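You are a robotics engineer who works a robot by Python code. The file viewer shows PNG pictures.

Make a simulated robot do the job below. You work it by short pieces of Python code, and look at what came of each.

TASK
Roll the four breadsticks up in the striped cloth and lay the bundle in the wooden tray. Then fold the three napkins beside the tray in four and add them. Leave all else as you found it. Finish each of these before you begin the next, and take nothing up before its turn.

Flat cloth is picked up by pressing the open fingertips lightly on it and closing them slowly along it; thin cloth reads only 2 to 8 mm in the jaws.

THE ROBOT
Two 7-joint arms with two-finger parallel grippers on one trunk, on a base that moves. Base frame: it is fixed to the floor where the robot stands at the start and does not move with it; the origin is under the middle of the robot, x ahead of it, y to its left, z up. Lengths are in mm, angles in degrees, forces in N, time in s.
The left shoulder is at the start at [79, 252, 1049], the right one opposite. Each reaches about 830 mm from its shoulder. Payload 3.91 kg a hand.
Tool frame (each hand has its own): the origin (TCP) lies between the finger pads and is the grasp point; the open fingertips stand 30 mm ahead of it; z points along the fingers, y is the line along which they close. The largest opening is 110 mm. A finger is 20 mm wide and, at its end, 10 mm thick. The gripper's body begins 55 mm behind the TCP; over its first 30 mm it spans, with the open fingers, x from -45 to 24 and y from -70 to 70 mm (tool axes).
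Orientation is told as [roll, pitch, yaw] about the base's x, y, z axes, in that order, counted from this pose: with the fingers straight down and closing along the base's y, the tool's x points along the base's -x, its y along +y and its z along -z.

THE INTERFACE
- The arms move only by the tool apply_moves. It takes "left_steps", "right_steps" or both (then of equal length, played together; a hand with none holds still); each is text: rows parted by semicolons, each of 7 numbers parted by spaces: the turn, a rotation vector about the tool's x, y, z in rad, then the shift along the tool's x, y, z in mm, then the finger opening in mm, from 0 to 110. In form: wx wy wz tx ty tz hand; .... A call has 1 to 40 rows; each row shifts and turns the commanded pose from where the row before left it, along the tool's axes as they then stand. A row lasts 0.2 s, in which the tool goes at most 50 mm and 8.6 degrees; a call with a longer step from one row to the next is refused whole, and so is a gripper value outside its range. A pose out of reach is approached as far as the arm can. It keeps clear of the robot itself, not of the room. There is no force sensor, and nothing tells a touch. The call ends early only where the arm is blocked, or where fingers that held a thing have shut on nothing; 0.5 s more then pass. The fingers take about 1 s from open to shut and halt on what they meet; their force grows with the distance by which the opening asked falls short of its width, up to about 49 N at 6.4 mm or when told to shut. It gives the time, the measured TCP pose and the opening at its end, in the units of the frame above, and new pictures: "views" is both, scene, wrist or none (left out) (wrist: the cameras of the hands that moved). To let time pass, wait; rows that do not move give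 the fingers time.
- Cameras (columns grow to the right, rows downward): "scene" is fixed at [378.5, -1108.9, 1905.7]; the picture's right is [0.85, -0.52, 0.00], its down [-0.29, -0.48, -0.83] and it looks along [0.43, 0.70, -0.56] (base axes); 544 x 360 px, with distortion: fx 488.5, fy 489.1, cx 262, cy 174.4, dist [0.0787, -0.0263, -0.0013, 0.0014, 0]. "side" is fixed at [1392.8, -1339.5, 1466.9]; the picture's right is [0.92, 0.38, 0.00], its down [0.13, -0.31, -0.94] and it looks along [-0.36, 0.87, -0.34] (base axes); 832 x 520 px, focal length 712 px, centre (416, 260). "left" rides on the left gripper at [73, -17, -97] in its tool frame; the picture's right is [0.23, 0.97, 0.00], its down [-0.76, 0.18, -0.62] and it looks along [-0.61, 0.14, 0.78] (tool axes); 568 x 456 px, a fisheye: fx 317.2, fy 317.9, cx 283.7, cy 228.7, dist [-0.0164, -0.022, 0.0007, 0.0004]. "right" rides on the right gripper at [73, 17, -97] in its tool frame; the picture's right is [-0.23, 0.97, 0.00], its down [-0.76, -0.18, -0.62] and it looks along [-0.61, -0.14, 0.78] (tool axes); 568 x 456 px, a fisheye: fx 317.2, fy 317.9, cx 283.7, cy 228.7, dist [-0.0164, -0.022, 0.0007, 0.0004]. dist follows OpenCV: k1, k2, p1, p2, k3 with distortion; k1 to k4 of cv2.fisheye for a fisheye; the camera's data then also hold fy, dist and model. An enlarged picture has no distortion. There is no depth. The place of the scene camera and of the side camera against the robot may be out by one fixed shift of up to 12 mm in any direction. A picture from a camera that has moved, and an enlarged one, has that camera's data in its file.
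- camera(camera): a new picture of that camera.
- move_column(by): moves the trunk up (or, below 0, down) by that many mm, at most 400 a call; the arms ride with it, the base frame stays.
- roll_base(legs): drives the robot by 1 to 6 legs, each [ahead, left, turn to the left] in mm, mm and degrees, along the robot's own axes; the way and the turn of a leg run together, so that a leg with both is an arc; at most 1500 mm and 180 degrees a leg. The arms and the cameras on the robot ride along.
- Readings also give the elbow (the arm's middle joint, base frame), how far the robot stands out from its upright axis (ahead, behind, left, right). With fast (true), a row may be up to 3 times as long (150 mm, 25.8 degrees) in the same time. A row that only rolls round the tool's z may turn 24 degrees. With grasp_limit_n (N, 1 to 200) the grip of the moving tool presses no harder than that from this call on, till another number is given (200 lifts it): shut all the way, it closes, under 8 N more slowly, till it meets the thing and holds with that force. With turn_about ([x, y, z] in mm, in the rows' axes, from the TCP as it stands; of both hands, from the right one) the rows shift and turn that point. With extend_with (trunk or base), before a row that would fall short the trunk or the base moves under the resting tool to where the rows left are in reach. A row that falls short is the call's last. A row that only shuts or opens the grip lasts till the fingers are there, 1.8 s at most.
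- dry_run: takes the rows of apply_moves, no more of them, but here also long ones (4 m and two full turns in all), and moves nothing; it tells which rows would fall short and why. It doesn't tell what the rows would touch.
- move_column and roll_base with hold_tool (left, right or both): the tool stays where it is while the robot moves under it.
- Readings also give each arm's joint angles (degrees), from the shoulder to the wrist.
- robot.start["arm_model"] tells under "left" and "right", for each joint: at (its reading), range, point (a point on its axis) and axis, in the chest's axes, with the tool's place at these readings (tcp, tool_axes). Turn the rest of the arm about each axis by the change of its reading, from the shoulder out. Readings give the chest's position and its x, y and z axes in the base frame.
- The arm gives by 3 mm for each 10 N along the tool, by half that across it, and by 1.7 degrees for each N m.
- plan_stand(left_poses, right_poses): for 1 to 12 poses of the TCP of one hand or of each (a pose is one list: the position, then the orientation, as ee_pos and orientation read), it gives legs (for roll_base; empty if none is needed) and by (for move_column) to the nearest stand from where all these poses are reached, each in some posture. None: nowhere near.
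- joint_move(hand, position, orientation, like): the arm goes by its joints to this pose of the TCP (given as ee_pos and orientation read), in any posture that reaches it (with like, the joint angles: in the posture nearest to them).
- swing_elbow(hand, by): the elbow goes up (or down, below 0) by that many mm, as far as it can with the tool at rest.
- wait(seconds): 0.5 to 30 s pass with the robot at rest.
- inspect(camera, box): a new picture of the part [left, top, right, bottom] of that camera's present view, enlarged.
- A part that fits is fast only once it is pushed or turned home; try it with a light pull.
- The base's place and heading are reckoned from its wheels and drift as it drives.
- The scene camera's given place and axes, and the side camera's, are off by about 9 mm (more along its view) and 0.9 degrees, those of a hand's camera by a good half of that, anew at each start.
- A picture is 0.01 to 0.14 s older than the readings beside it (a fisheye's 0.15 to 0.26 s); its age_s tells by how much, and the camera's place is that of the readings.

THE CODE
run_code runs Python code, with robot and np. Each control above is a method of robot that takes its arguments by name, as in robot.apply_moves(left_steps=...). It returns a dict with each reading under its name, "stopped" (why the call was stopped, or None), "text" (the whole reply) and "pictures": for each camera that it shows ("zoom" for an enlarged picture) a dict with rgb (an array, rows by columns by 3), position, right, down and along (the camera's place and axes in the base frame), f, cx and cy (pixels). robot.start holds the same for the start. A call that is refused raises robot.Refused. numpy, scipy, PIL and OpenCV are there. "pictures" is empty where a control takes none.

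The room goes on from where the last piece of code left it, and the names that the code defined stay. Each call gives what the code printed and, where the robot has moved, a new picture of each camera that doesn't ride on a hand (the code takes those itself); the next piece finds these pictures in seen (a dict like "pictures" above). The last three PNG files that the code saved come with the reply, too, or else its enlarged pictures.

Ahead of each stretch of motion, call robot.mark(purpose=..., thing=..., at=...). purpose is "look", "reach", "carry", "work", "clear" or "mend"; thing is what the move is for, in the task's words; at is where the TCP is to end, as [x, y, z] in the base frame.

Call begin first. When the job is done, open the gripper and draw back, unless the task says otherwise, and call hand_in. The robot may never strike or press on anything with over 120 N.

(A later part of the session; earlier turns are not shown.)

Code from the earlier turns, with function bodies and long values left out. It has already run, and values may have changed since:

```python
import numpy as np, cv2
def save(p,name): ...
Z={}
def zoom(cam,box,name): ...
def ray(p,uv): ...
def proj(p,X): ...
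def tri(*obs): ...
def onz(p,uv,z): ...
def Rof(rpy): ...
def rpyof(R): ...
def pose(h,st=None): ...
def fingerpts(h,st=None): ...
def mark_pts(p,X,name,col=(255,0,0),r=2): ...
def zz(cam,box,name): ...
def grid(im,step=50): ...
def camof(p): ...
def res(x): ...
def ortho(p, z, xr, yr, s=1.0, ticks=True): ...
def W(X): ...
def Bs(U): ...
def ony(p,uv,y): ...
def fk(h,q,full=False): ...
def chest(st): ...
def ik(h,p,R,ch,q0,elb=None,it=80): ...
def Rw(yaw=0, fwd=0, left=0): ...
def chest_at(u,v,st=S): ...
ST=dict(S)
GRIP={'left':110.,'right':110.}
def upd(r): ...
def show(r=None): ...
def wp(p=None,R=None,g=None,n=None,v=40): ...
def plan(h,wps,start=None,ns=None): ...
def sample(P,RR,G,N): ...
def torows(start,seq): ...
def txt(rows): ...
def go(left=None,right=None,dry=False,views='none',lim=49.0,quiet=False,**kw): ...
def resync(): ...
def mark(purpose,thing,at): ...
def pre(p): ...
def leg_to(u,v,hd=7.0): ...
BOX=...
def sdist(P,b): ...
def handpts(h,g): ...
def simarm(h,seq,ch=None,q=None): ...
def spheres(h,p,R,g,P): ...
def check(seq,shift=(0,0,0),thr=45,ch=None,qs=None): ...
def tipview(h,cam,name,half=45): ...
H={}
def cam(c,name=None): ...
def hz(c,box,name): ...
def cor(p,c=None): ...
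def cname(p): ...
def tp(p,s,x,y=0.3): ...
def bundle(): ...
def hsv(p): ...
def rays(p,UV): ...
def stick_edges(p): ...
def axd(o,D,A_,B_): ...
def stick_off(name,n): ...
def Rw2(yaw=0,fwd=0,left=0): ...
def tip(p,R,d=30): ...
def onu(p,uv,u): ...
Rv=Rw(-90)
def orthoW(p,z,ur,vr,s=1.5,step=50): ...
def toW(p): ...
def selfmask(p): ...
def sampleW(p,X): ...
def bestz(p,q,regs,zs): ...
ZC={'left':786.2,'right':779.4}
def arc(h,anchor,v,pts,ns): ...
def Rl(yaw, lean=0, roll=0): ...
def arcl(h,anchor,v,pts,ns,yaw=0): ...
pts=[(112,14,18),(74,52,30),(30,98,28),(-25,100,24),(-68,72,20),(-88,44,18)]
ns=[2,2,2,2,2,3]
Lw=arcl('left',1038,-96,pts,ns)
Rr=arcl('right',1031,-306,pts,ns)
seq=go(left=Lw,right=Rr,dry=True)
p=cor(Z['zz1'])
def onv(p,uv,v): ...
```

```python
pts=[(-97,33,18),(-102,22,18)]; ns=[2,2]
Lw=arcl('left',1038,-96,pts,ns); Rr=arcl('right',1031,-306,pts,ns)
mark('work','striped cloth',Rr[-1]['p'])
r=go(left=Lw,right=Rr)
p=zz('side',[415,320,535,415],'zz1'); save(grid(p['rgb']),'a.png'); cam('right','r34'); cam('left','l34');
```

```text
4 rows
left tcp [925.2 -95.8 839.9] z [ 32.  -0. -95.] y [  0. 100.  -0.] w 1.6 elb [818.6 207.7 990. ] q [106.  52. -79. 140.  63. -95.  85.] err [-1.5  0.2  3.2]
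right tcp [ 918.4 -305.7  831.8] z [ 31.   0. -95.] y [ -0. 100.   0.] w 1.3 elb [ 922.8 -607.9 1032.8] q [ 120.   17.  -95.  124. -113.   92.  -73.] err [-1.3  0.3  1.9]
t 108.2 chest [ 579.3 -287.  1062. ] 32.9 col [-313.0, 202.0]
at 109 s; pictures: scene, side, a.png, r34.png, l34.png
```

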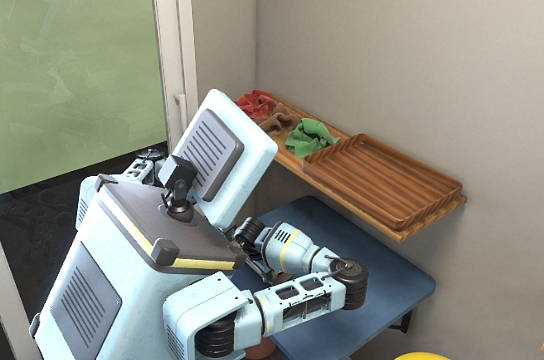

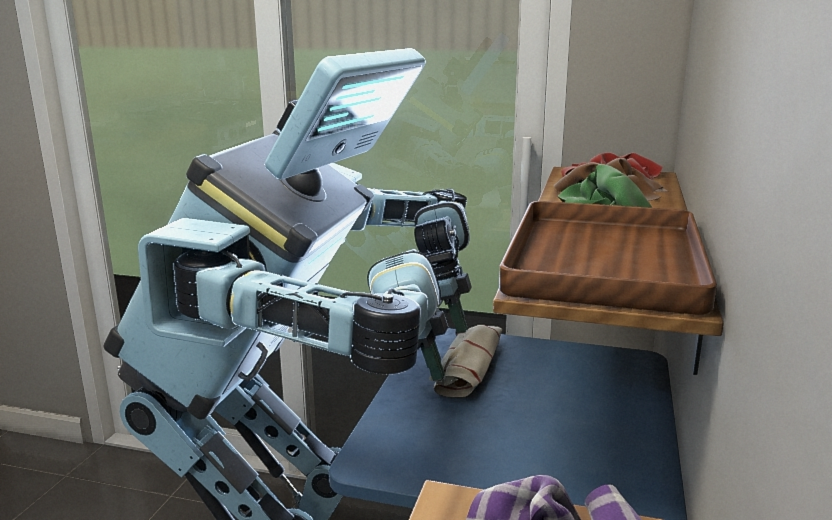

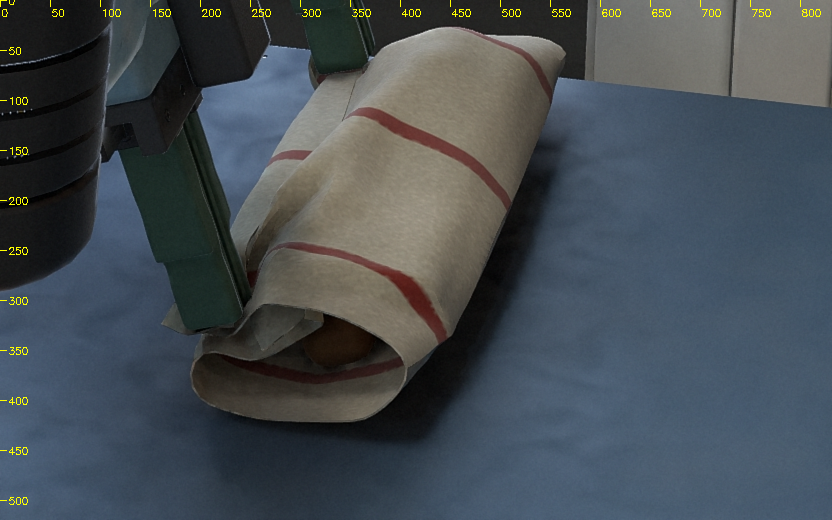

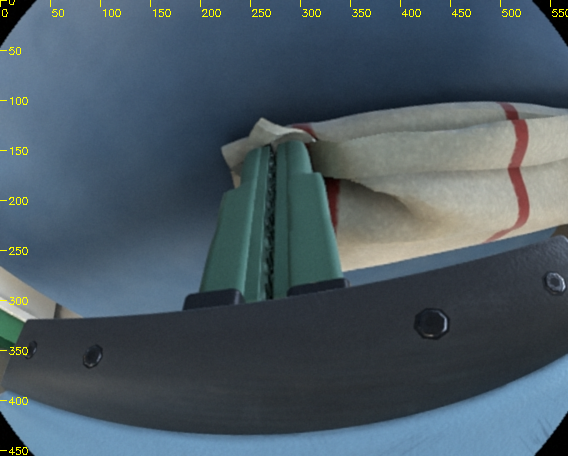

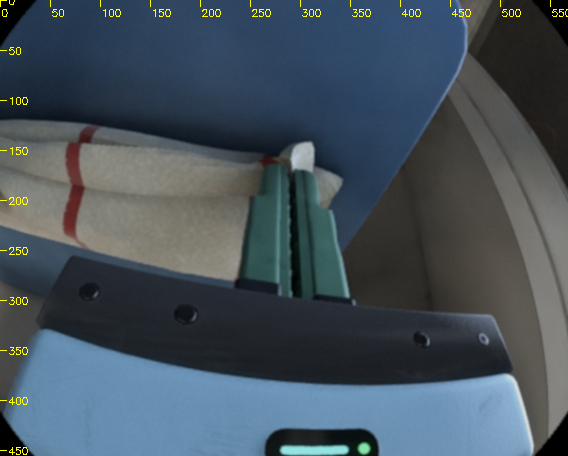

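```python
pts=[(-97,29,18),(-97,29,18),(-97,62,14)]; ns=[2,3,3]
Lw=arcl('left',1038,-96,pts,ns); Rr=arcl('right',1031,-306,pts,ns)
Lw[1]['g']=Rr[1]['g']=16
mark('clear','striped cloth',Rr[-1]['p'])
r=go(left=Lw,right=Rr)
p=zz('side',[415,320,535,415],'zz1'); save(grid(p['rgb']),'a.png'); cam('right','r35'); cam('left','l35');
```

```text
8 rows
left tcp [933.3 -96.1 877.8] z [ 24.  -0. -97.] y [  0. 100.  -0.] w 16.2 elb [ 827.9  203.7 1013. ] q [112.  51. -75. 136.  76. -97.  82.] err [-0.4 -0.1  0.5]
right tcp [ 926.6 -306.   870.8] z [ 24.   0. -97.] y [ -0. 100.   0.] w 16.2 elb [ 922.1 -611.8 1053.1] q [ 123.   18.  -89.  121. -103.   94.  -77.] err [-0.1 -0.   0.3]
t 120.3 chest [ 580.2 -287.2 1060.7] 33.0 col [-313.0, 202.0]
at 120 s; pictures: scene, side, a.png, r35.png, l35.png
```

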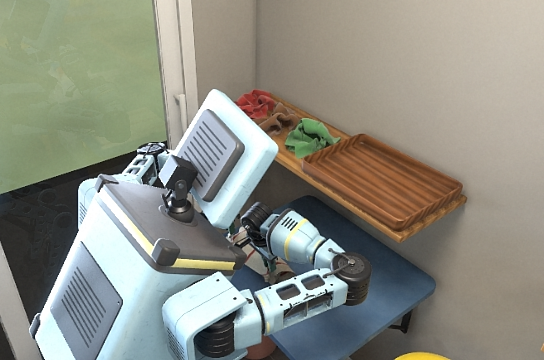

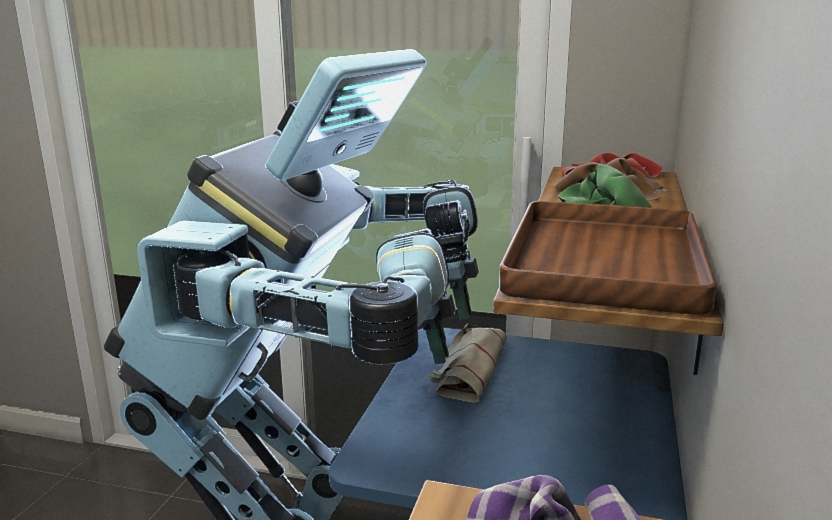

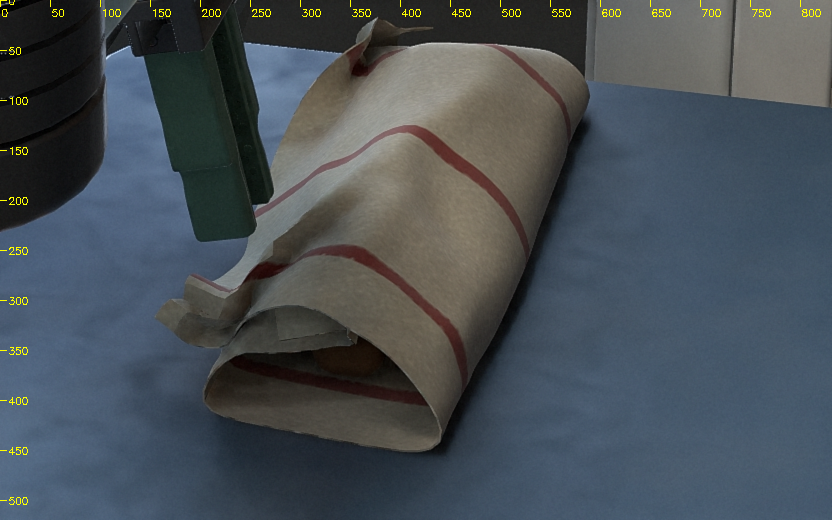

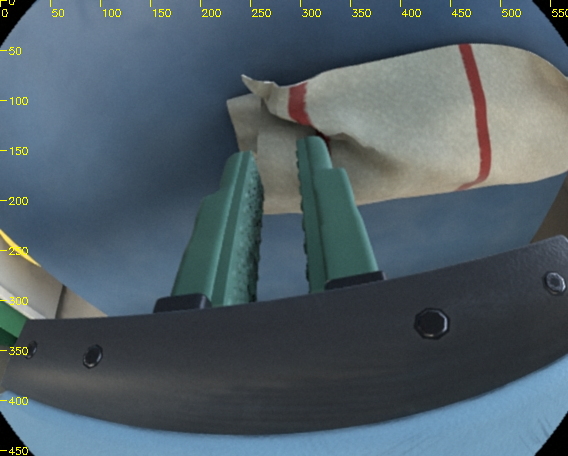

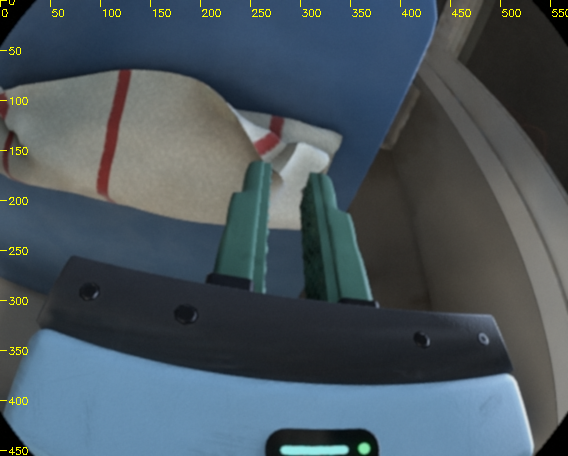

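```python
p=cor(Z['zz1'])
print([onv(p,uv,-212) for uv in((256,213),(320,171),(410,129),(480,180),(525,253))])
print([onv(p,uv,-340) for uv in((205,395),(225,422),(425,451),(441,435))])
print('right',[W(onz(cor(H['r35']),uv,800)) for uv in((465,44),(400,53),(520,49))],W(onz(cor(H['r35']),(228,100),790)))
print('left',[W(onz(cor(H['l35']),uv,797)) for uv in((342,137),(276,117))],W(onz(cor(H['l35']),(124,69),806)))
Lw=[wp(tip((945,-50,880),Rl(0,8)),Rl(0,8),n=4),wp((955,-10,930),Rl(0,0),n=4),wp(n=5)]
Rr=[wp((935,-290,895),Rl(-30,8),50,n=4),wp((962,-235,895),Rl(-65,0),100,n=4),wp((977,-205,880),Rv,110,n=4)]
seq=go(left=Lw,right=Rr,dry=True); check(seq)
```

```text
[array([ 925.6, -212. ,  796.5]), array([ 949.7, -212. ,  817.3]), array([ 983.3, -212. ,  838.9]), array([1010. , -212. ,  821.5]), array([1027.9, -212. ,  793.8])]
[array([ 936.6, -340. ,  790.9]), array([ 943.9, -340. ,  781.4]), array([1014.3, -340. ,  780.9]), array([1019.6, -340. ,  788. ])]
right [array([ 908.4, -204.9,  800. ]), array([ 912.1, -241.4,  800. ]), array([ 909.4, -165.1,  800. ])] [ 925.1 -328.6  790. ]
left [array([941.4, -66.3, 797. ]), array([ 938.3, -107.2,  797. ])] [ 915.2 -196.3  806. ]
dry 14 rows: every row is in reach
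left maxerr 0.5 end q [ 117.   60.  -70.  122.   96. -104.   62.] elb [ 789.  238. 1041.] {'door/elbow': (31, 7)}
right maxerr 0.5 end q [121.  -0. -84.  87. -92.  96.  -3.] elb [ 929. -509. 1041.] {}
between arms (25, 13, 'body', 'cam')
at 120 s; pictures: scene, side
```

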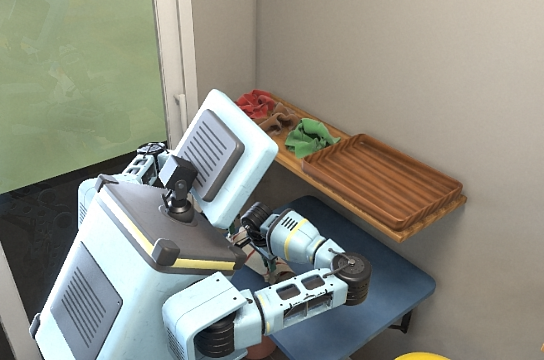

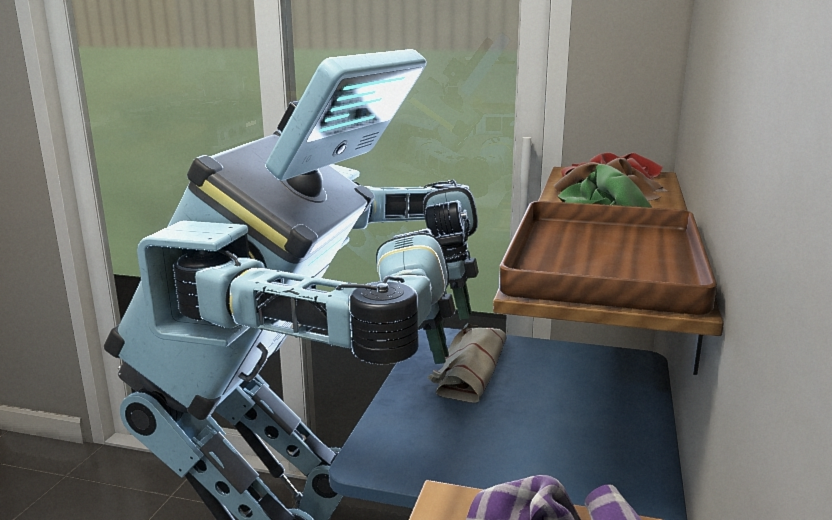

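```python
Lw=[wp(tip((945,-50,880),Rl(0,8)),Rl(0,8),n=4),wp((958,-15,930),Rl(0,0),n=4),wp(n=4),wp(n=5)]
Rr=[wp((935,-290,895),Rl(-30,8),50,n=4),wp((960,-235,890),Rl(-62,0),100,n=4),wp((974,-205,868),Rv,110,n=4),wp((974,-205,812.5),n=5)]
mark('reach','bundle',Rr[-1]['p'])
r=go(left=Lw,right=Rr)
p=zz('side',[415,320,535,415],'zz1'); save(grid(p['rgb']),'a.png'); cam('right','r36'); cam('left','l36');
```

```text
17 rows
left tcp [957.7 -14.9 929.6] z [   0.    0. -100.] y [  0. 100.   0.] w 16.2 elb [ 794.5  234.1 1037.9] q [ 116.   59.  -69.  121.   95. -105.   63.] err [-0.3  0.1 -0.4]
right tcp [ 973.8 -205.2  812.4] z [  -0.    1. -100.] y [100.   0.  -0.] w 107.5 elb [ 925.8 -510.7 1002.1] q [115.   0. -89.  87. -98.  91.  -4.] err [-0.2 -0.2 -0.1]
t 124.2 chest [ 580.3 -287.2 1060.7] 33.0 col [-313.0, 202.0]
at 124 s; pictures: scene, side, a.png, r36.png, l36.png
```

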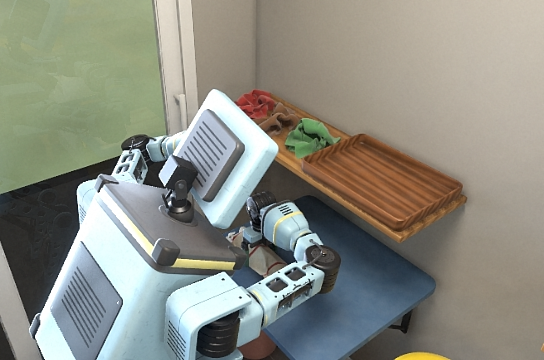

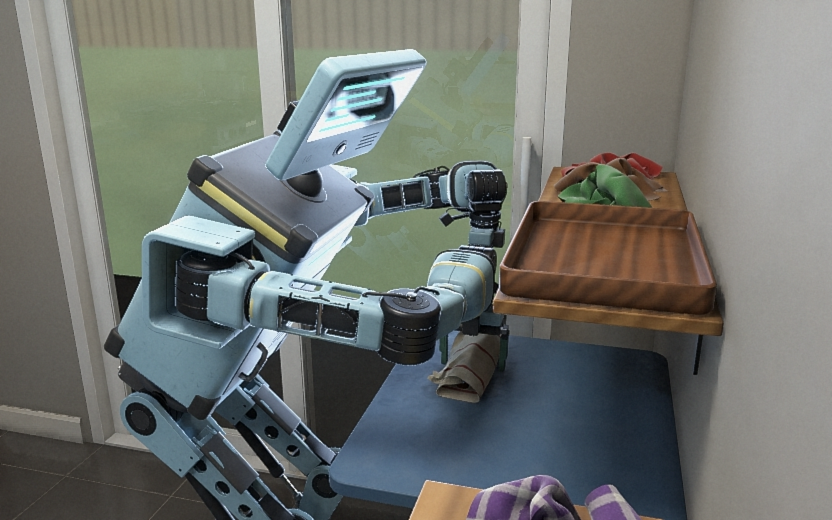

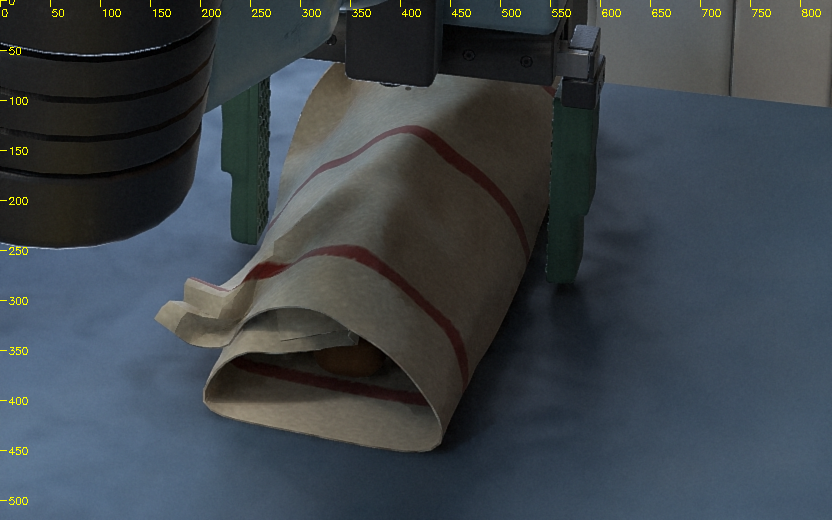

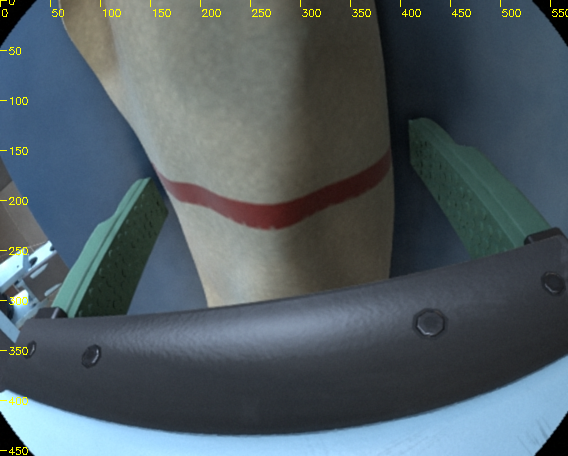

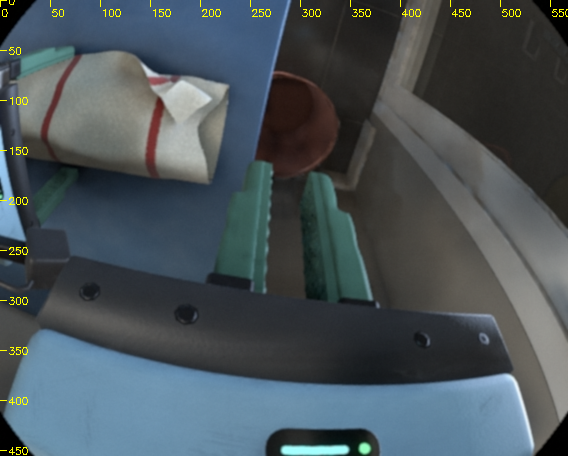

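```python
r=go(right=[wp(g=0,n=1)],grasp_limit_n=10)
print(ST['right_gripper_width'])
mark('carry','bundle',(965,-215,850))
r=go(right=[wp((972,-207,825),n=2),wp((965,-215,850),n=2)])
p=zz('side',[415,300,535,415],'zz1'); save(grid(p['rgb']),'a.png'); cam('right','r37'); cam('left','l37');
```

```text
1 rows
left tcp [957.6 -14.9 929.6] z [   0.    0. -100.] y [  0. 100.   0.] w 16.2 elb [ 794.5  234.1 1037.9] q [ 116.   59.  -69.  121.   95. -105.   63.] err [-0.4  0.1 -0.4]
right tcp [ 973.9 -205.1  812. ] z [   0.    0. -100.] y [100.   0.   0.] w 75.3 elb [ 925.8 -510.7 1002.1] q [115.   0. -89.  87. -98.  91.  -4.] err [-0.1 -0.1 -0.5]
t 126.9 chest [ 580.3 -287.2 1060.7] 33.0 col [-313.0, 202.0]
75.3
4 rows
left tcp [957.7 -14.8 929.5] z [   0.    0. -100.] y [  0. 100.   0.] w 16.2 elb [ 794.5  234.1 1037.9] q [ 116.   59.  -69.  121.   95. -105.   62.] err [-0.3  0.2 -0.5]
right tcp [ 964.6 -215.5  849.9] z [   0.    0. -100.] y [100.   0.   0.] w 76.0 elb [ 929.2 -522.2 1025. ] q [118.   2. -87.  92. -95.  93.  -1.] err [-0.4 -0.5 -0.1]
t 128.4 chest [ 580.3 -287.2 1061.2] 33.0 col [-313.0, 202.0]
at 129 s; pictures: scene, side, a.png, r37.png, l37.png
```

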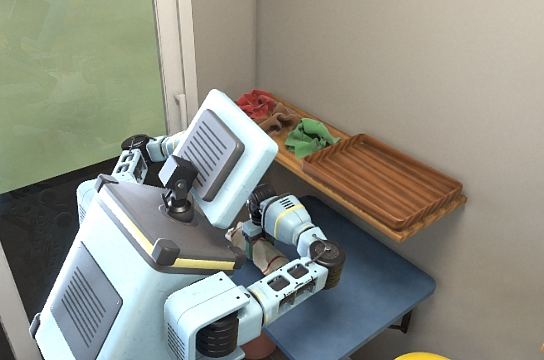

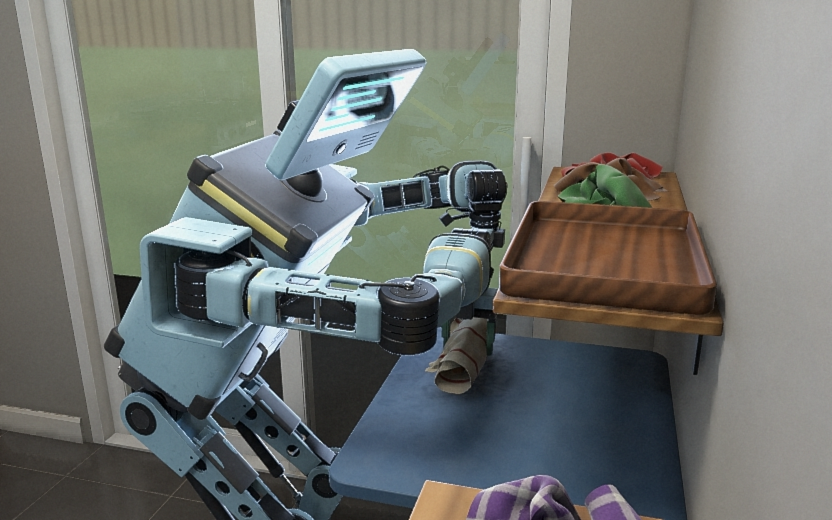

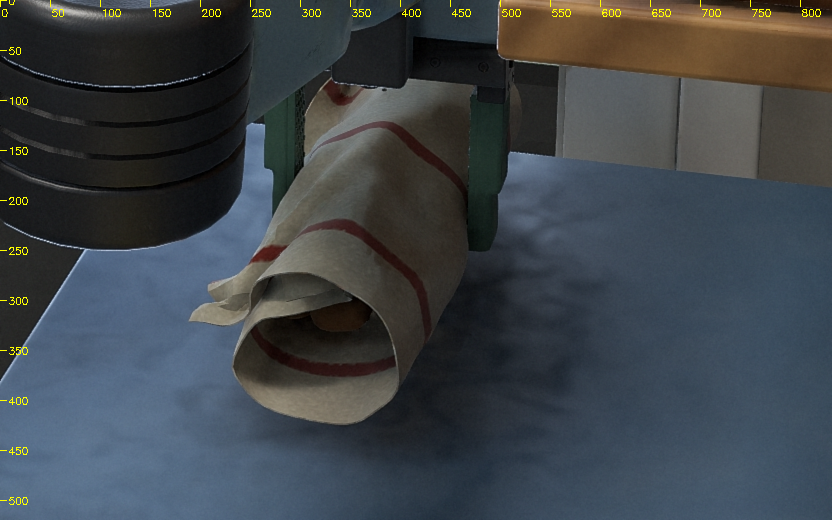

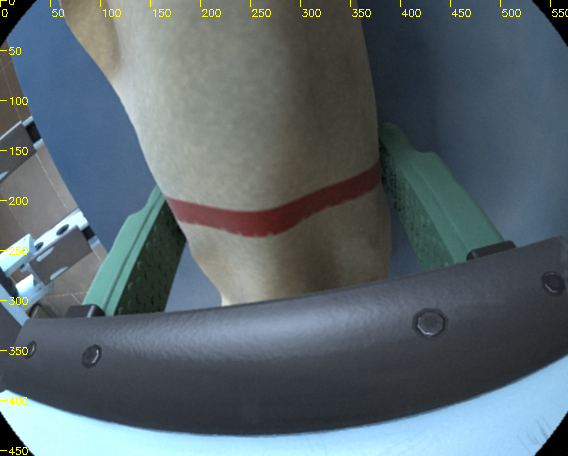

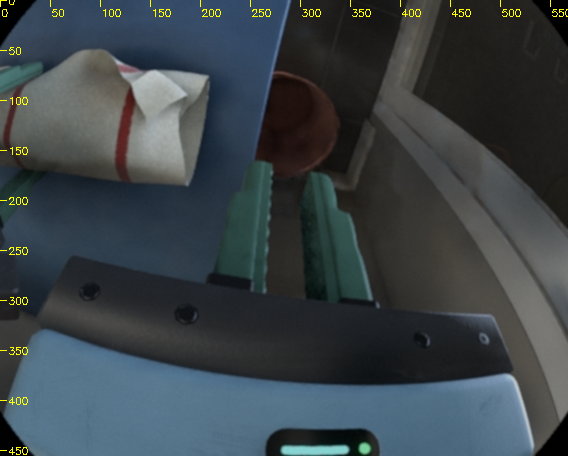

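```python
mark('carry','bundle',(965,-215,1050))
r=robot.move_column(by=200); upd(r); resync(); show(r); print(r['text'][-300:])
```

```text
left tcp [ 958.5  -14.3 1127.7] z [  -1.   -0. -100.] y [ -0. 100.  -0.] w 16.2 elb [ 760.4  193.9 1205. ] q [  81.   48.  -57.  104.   84. -112.   53.] err [0. 0. 0.]
right tcp [ 965.4 -215.5 1047.8] z [  -0.   -0. -100.] y [100.   0.  -0.] w 75.8 elb [ 854.  -503.5 1249. ] q [ 96.  -1. -92.  74. -91.  88. -16.] err [0. 0. 0.]
t 132.5 chest [ 503.2 -287.  1261.4] 7.4 col [-513.0, 2.0]
-15.7]
right_elbow: [909.0, -395.7, 1249.0]
trunk travel left (down, up): [-513.0, 2.0]
robot x, y, heading: [549.9, -218.5, 6.9]
stands out: [500.0, 280.0, 560.0, 310.0]
chest position: [534.4, -223.5, 1261.4]
chest axes: [[0.9845, 0.1189, -0.1293], [-0.1199, 0.9928, 0.0], [0.1283, 0.0155, 0.9916]]
at 133 s; pictures: scene, side
```

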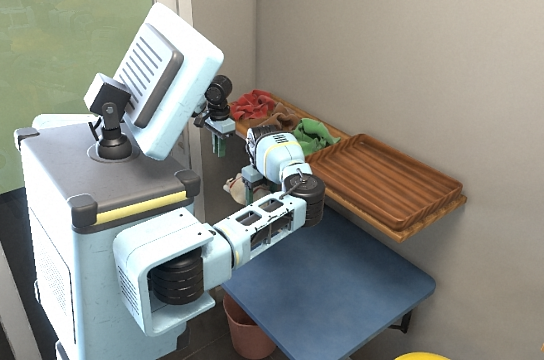

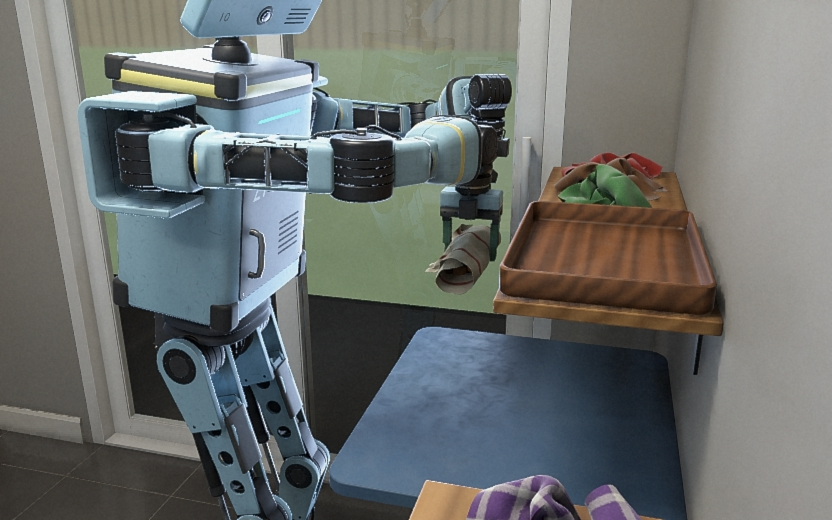

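```python
a,b=cor(Z['sc_shelf']),cor(Z['sd_shelf'])
for n,u,v in [('tray nl',(209,168),(222,179)),('tray fl',(320,120),(618,203)),('tray fr',(507,215),(676,385)),('tray nr',(394,284),(148,342)),('floor fl',(318,147),(603,245))]:
    print(n,W(tri((a,u),(b,v))[0]))
Lw=[wp((950,-12,1160),Rl(0,10),n=3),wp(tip((945,10,1195),Rl(0,28)),Rl(0,28),30,n=5)]
Rr=[wp((963,-260,1130),n=3),wp((965,-436,1228),Rw2(-90,8),n=6)]
seq=go(left=Lw,right=Rr,dry=True); check(seq); check({h:s[-1:] for h,s in seq.items()},shift=(125,0,0),qs={h:simarm(h,seq[h])[-1][0] for h in seq})
```

```text
tray nl [1088.7 -270.2 1155.9]
tray fl [1355.6 -257.1 1151.8]
tray fr [1350.8 -620.6 1154.9]
tray nr [1088.9 -626.4 1155.4]
floor fl [1344.3 -271.3 1118.1]
dry 9 rows: every row is in reach
left maxerr 0.3 end q [  85.   60.  -48.  126.   77. -105.   56.] elb [ 708.  243. 1238.] {'door/elbow': (27, 8)}
right maxerr 0.0 end q [111.  34. -81. 100. -83. 101. -23.] elb [ 805. -701. 1333.] {}
between arms (43, 0, 'body', 'cam')
left maxerr 0.3 end q [  85.   60.  -48.  126.   77. -105.   56.] elb [ 708.  243. 1238.] {'door/elbow': (27, 0)}
right maxerr 0.0 end q [111.  34. -81. 100. -83. 101. -23.] elb [ 805. -701. 1333.] {}
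between arms (280, 0, 'body', 'cam')
at 133 s; pictures: scene, side
```

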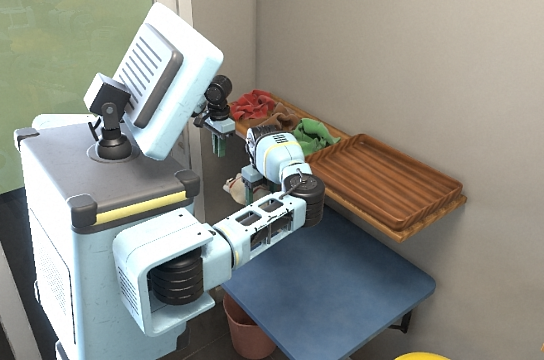

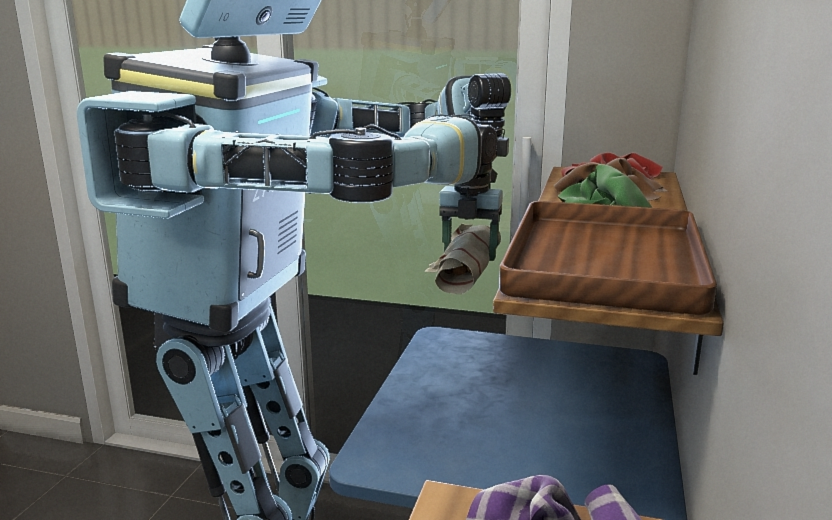

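```python
Lw=[wp((950,-18,1160),Rl(0,10),n=3),wp(tip((945,-25,1195),Rl(0,28)),Rl(0,28),30,n=5)]
mark('carry','bundle',(1290,-437,1200))
r=go(left=Lw,right=Rr)
r=robot.roll_base(legs=[[125,0,0]]); upd(r); resync(); show(r); print(ST['robot x, y, heading'])
cam('right','r38'); cam('left','l38'); tipview('right','side','a',half=70);
Rt=Rw2(-90,6)
w_=[wp((1200,-437,1226),Rt,n=4),wp((1281,-437,1205),n=4)]
seq=go(right=w_+[wp((1283,-437,1152))],dry=True); check(seq)
```

```text
9 rows
left tcp [ 929.6  -26.1 1223.2] z [ 48.   0. -88.] y [ -0. 100.   0.] w 31.2 elb [ 727.3  229.2 1258.9] q [  92.   57.  -58.  126.   78. -103.   63.] err [-1.4 -1.1  1.7]
right tcp [ 962.7 -436.6 1229.5] z [ 14.   0. -99.] y [99. -0. 14.] w 75.8 elb [ 804.5 -701.2 1331. ] q [110.  34. -80. 100. -83. 102. -23.] err [-2.3 -0.6  1.5]
t 135.4 chest [ 501.6 -287.5 1261.9] 7.2 col [-513.0, 2.0]
left tcp [1051.   -25.3 1223.6] z [ 48.   1. -88.] y [ -0. 100.   0.] w 31.2 elb [ 848.5  229.4 1259. ] q [  92.   57.  -58.  126.   78. -103.   63.] err [0. 0. 0.]
right tcp [1084.8 -435.6 1230.2] z [ 14.   0. -99.] y [99. -0. 14.] w 75.6 elb [ 926.3 -701.3 1332.3] q [110.  34. -80. 100. -83. 102. -23.] err [0. 0. 0.]
t 140.5 chest [ 623.4 -286.8 1261.8] 7.2 col [-513.0, 1.0]
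[667.8, -202.4, 7.0]
a [[319.0, 314.0], [327.0, 302.0], [302.0, 303.0], [294.0, 316.0], [513.0, 301.0], [518.0, 288.0], [544.0, 287.0], [539.0, 299.0]]
dry 10 rows: every row is in reach
right maxerr 0.4 end q [104.   5. -86.  30. -93.  92. -65.] elb [ 975. -539. 1300.] {'wall/body': (13, 9), 'shelf/finger': (6, 9)}
between arms (254, 0, 'body', 'cam')
at 141 s; pictures: scene, side, r38.png, l38.png, a.png
```

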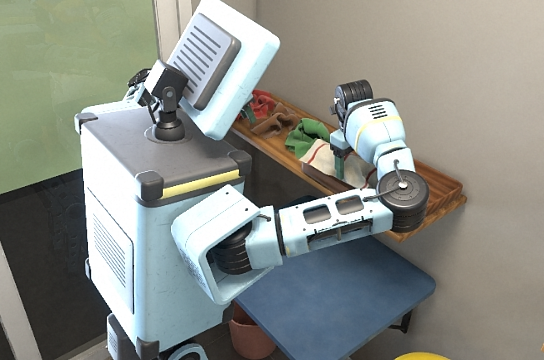

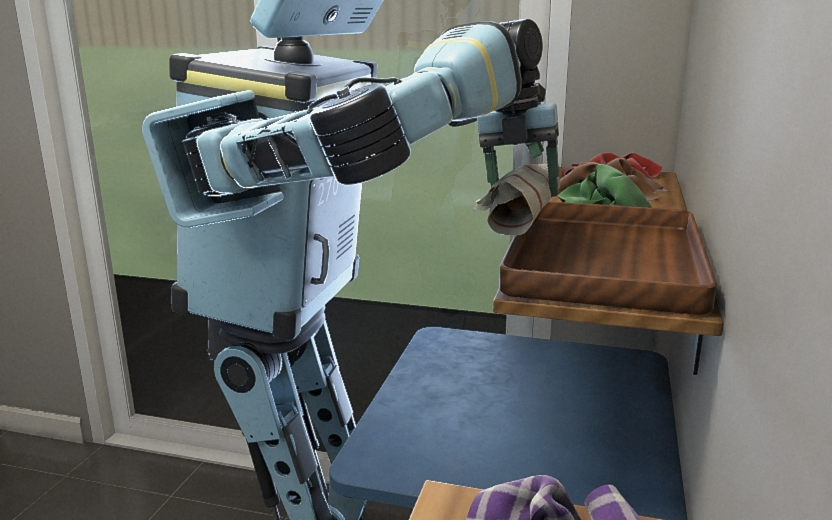

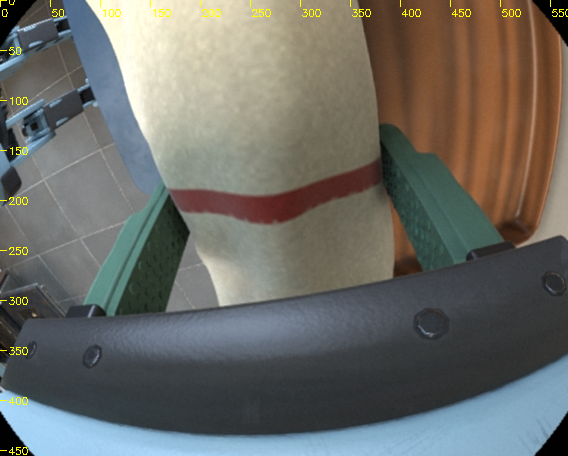

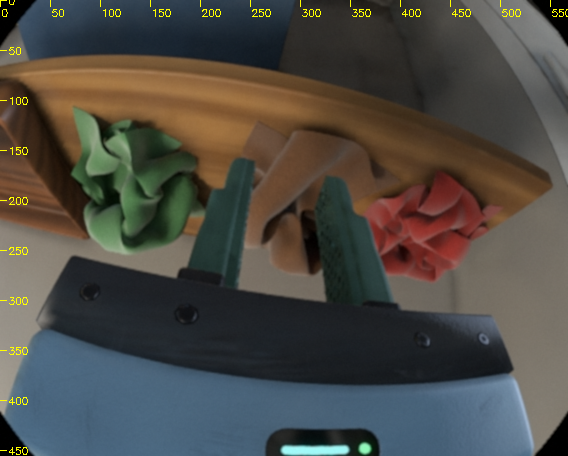

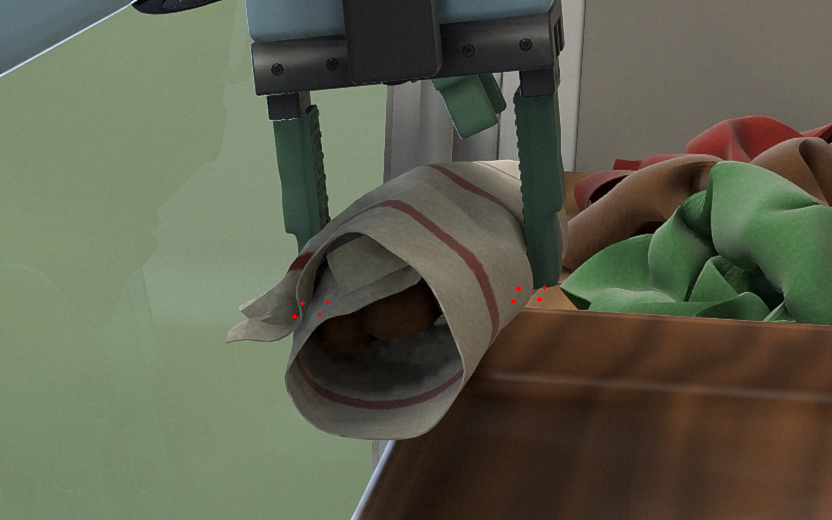

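```python
Rt=Rw2(-90,4)
w_=[wp((1200,-441,1226),Rw2(-90,7),n=4),wp((1274,-442,1205),Rt,n=4),wp((1277,-442,1168),n=3)]
mark('carry','bundle',(1277,-442,1152))
r=go(right=w_)
cam('right','r39'); tipview('right','side','a',half=70);
```

```text
time: 142.4
left_ee_pos: [1046.9, 103.4, 1223.2]
left_orientation: [0.3, -28.4, 7.0]
left_gripper_width: 31.2
left_joint angles: [92.5, 56.8, -58.0, 126.3, 77.6, -103.1, 63.2]
left_elbow: [814.9, 330.8, 1259.1]
right_ee_pos: [1213.7, -293.9, 1227.7]
right_orientation: [7.3, 0.1, -83.0]
right_gripper_width: 53.2
right_joint angles: [109.4, 26.4, -81.6, 78.4, -87.7, 101.1, -37.4]
right_elbow: [1019.9, -539.9, 1329.2]
right joints allow a turn about the tool's z of: [210.0, -130.0]
trunk travel left (down, up): [-513.0, 1.0]
robot x, y, heading: [668.0, -202.4, 7.0]
stands out: [580.0, 280.0, 590.0, 450.0]
chest position: [654.3, -208.6, 1261.7]
chest axes: [[0.9849, 0.1196, -0.125], [-0.1206, 0.9927, 0.0], [0.1241, 0.0151, 0.9922]]
stopped in row 3 (right hand): the held thing left the tool; the commanded pose is now the measured one
11 rows
STOPPED stopped in row 3 (right hand): the held thing left the tool; the commanded pose is now the measured one
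left tcp [1051.7  -25.  1223.2] z [ 48.   1. -88.] y [ -0. 100.   0.] w 31.2 elb [ 849.1  229.  1259.1] q [  92.   57.  -58.  126.   78. -103.   63.] err [ 0.7  0.3 -0.4]
right tcp [1168.8 -439.6 1227.7] z [ 13.   0. -99.] y [99. -0. 13.] w 53.2 elb [ 946.5 -660.2 1329.2] q [109.  26. -82.  78. -88. 101. -37.] err [0. 0. 0.]
t 142.4 chest [ 624.  -286.8 1261.7] 7.2 col [-513.0, 1.0]
a [[343.0, 312.0], [347.0, 299.0], [321.0, 300.0], [317.0, 313.0], [486.0, 304.0], [488.0, 291.0], [515.0, 290.0], [513.0, 303.0]]
at 143 s; pictures: scene, side, r39.png, a.png
```

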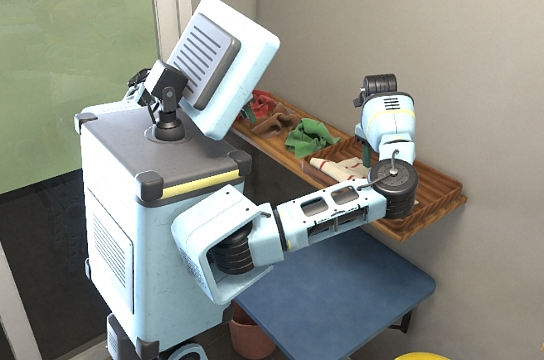

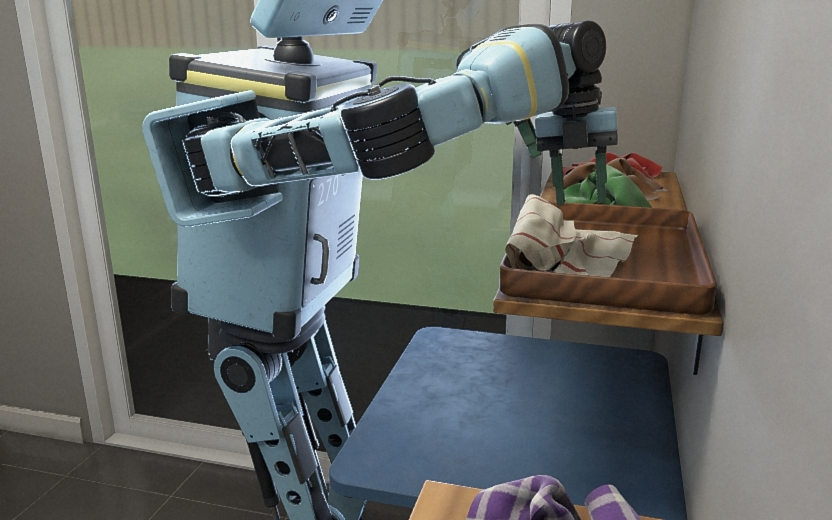

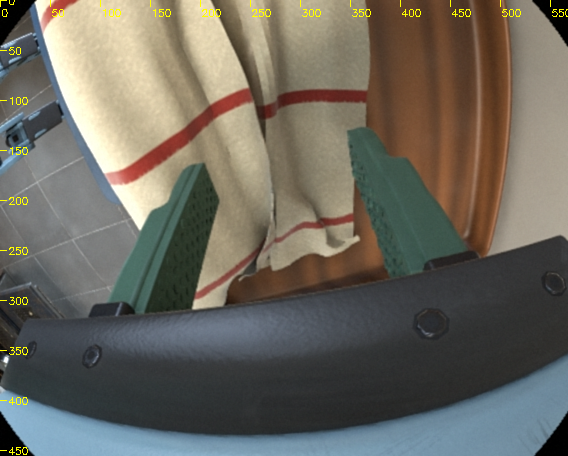

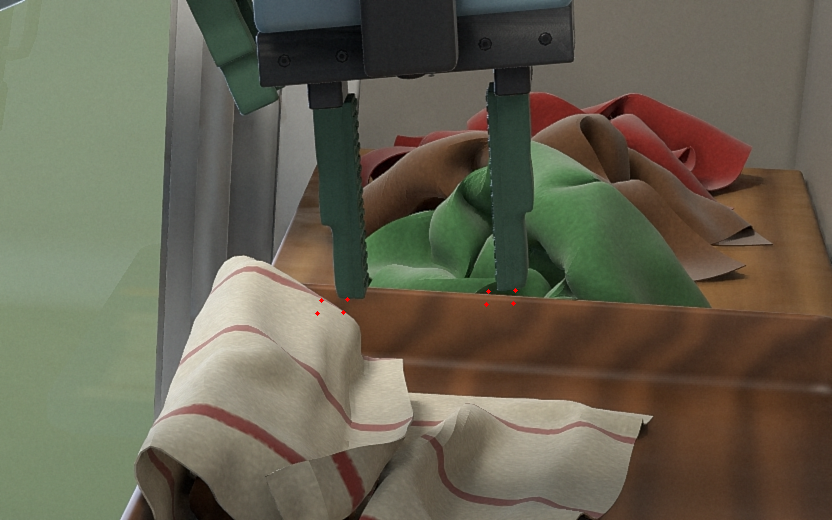

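```python
GRIP['right']=53.
p=zz('side',[490,180,650,290],'zz1'); save(grid(p['rgb']),'a.png')
p=zz('scene',[295,140,405,215],'zz2'); save(grid(p['rgb']),'b.png')
cam('left','l39');
```

```text
at 146 s; pictures: a.png, b.png, l39.png
```

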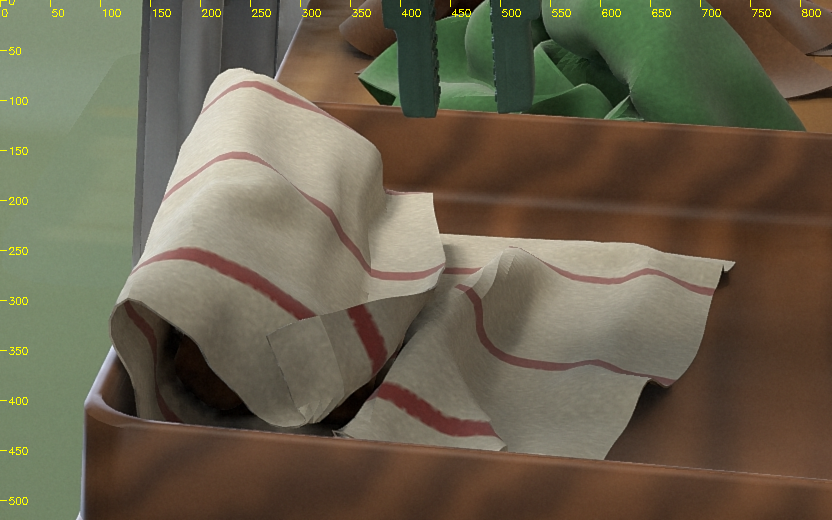

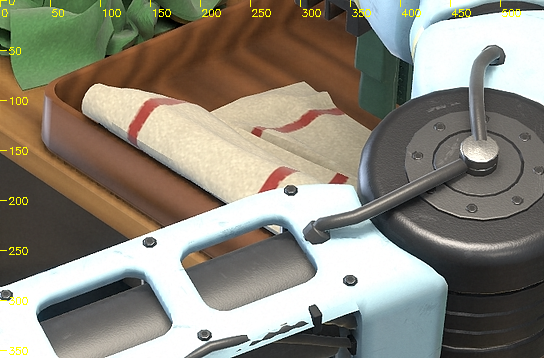

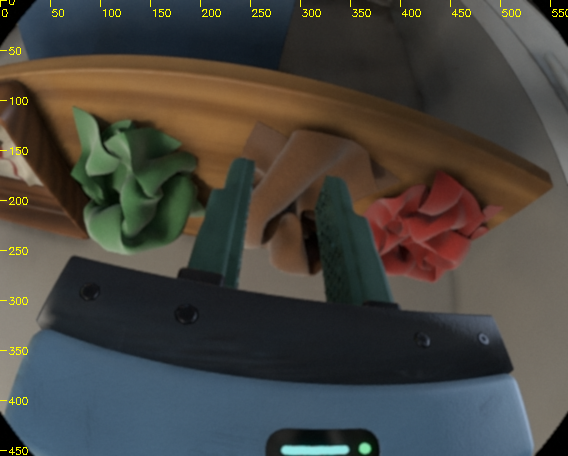

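```python
p=cor(Z['zz1']); q=cor(Z['zz2']); rr=cor(H['r39'])
print('tri side/scene L stripe',W(tri((p,(243,82)),(q,(150,101)))[0]),W(tri((p,(236,155)),(q,(280,172)))[0]))
for v,uvs in((-345,[(203,108),(243,82),(330,115),(386,192),(430,194)]),(-445,[(163,203),(236,155),(310,200),(345,240),(372,273),(441,271),(480,270),(545,262),(590,281),(650,272),(713,291)]),(-548,[(133,272),(190,253),(250,280),(308,314),(385,390),(440,420),(495,430)]),(-585,[(140,418),(112,330),(130,300),(185,345),(250,410),(300,425)])):
    print(v,np.round([onv(p,uv,v)[[0,2]] for uv in uvs]).tolist())
im=p['rgb'].astype(float); im=np.clip((im/255)**0.45*255,0,255).astype(np.uint8)
p2=zz('side',[500,235,580,285],'zz3'); save(grid(np.clip((p2['rgb']/255.)**0.5*255,0,255).astype(np.uint8)),'a.png')
save(orthoW(rr,1120,(1040,1370),(-640,-330),2.2),'b.png')
```

```text
tri side/scene L stripe [1098.4 -346.2 1183.8] [1106.2 -442.7 1182.8]
-345 [[1085.0, 1173.0], [1098.0, 1183.0], [1129.0, 1174.0], [1150.0, 1147.0], [1165.0, 1148.0]]
-445 [[1084.0, 1166.0], [1107.0, 1184.0], [1131.0, 1171.0], [1143.0, 1158.0], [1152.0, 1148.0], [1174.0, 1151.0], [1186.0, 1152.0], [1206.0, 1156.0], [1220.0, 1151.0], [1238.0, 1156.0], [1258.0, 1151.0]]
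-548 [[1088.0, 1174.0], [1105.0, 1181.0], [1123.0, 1175.0], [1140.0, 1166.0], [1164.0, 1144.0], [1180.0, 1136.0], [1196.0, 1135.0]]
-585 [[1097.0, 1142.0], [1088.0, 1168.0], [1092.0, 1177.0], [1109.0, 1165.0], [1128.0, 1147.0], [1143.0, 1144.0]]
at 146 s; pictures: a.png, b.png
```

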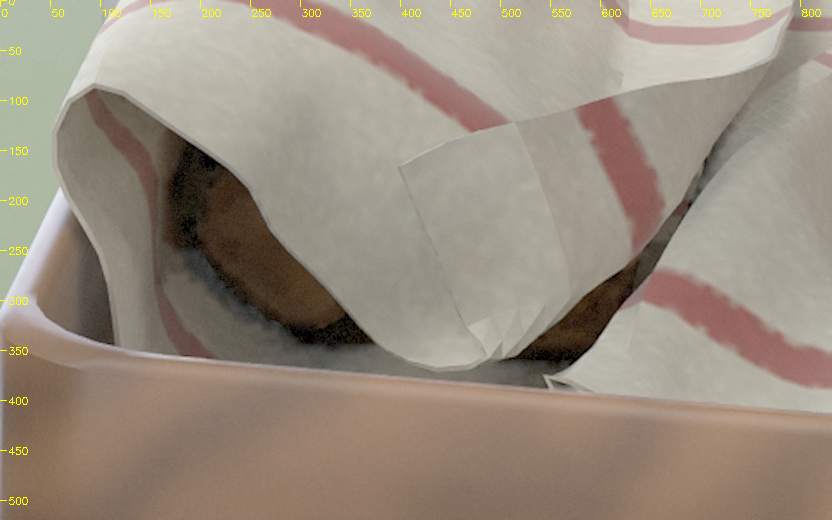

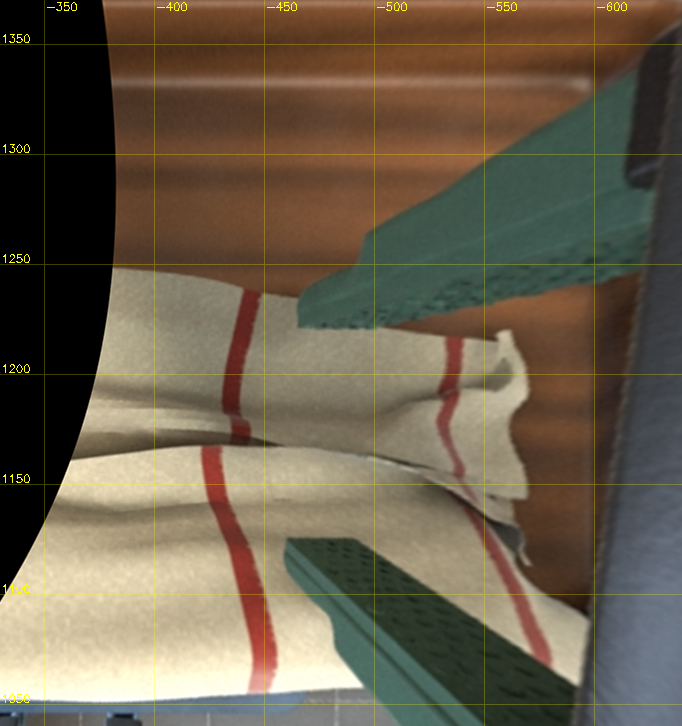

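```python
BOX['shelf']=((1078,-637,1088),(1364,248,1112))
for k,b in dict(trayF=((1081,-618,1111),(1089,-255,1150)),trayL=((1081,-263,1111),(1346,-255,1150)),trayR=((1081,-618,1111),(1346,-610,1150)),trayB=((1338,-618,1111),(1346,-255,1150))).items(): BOX[k]=b
Rt=Rw2(-90,0)
w_=[wp((1122,-436,1226),Rw2(-90,3),110,n=4),wp((1120,-436,1186),Rt,n=3),wp((1150,-436,1186),n=5)]
seq=go(right=w_,dry=True); check(seq)
mark('mend','bundle',(1150,-436,1186))
r=go(right=w_,grasp_limit_n=200)
cam('right','r40'); p=zz('side',[490,180,650,290],'zz1'); save(grid(np.clip((p['rgb']/255.)**0.7*255,0,255).astype(np.uint8)),'a.png')
```

```text
dry 12 rows: every row is in reach
right maxerr 0.4 end q [106.  27. -83.  80. -85. 102. -36.] elb [ 950. -662. 1308.] {'trayF/finger': (6, 11), 'shelf/finger': (44, 11)}
between arms (254, 5, 'body', 'cam')
12 rows
left tcp [1051.7  -25.1 1223.2] z [ 48.   1. -88.] y [ -0. 100.   0.] w 31.2 elb [ 849.4  229.2 1258.1] q [  93.   57.  -58.  126.   78. -103.   63.] err [ 0.7  0.2 -0.4]
right tcp [1150.1 -436.7 1185.7] z [  -0.    0. -100.] y [100.   0.   0.] w 110.0 elb [ 947.2 -664.4 1323. ] q [109.  27. -88.  80. -81.  99. -36.] err [ 0.1 -0.7 -0.3]
t 148.4 chest [ 624.8 -286.7 1261.5] 7.3 col [-513.0, 1.0]
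at 148 s; pictures: scene, side, r40.png, a.png
```

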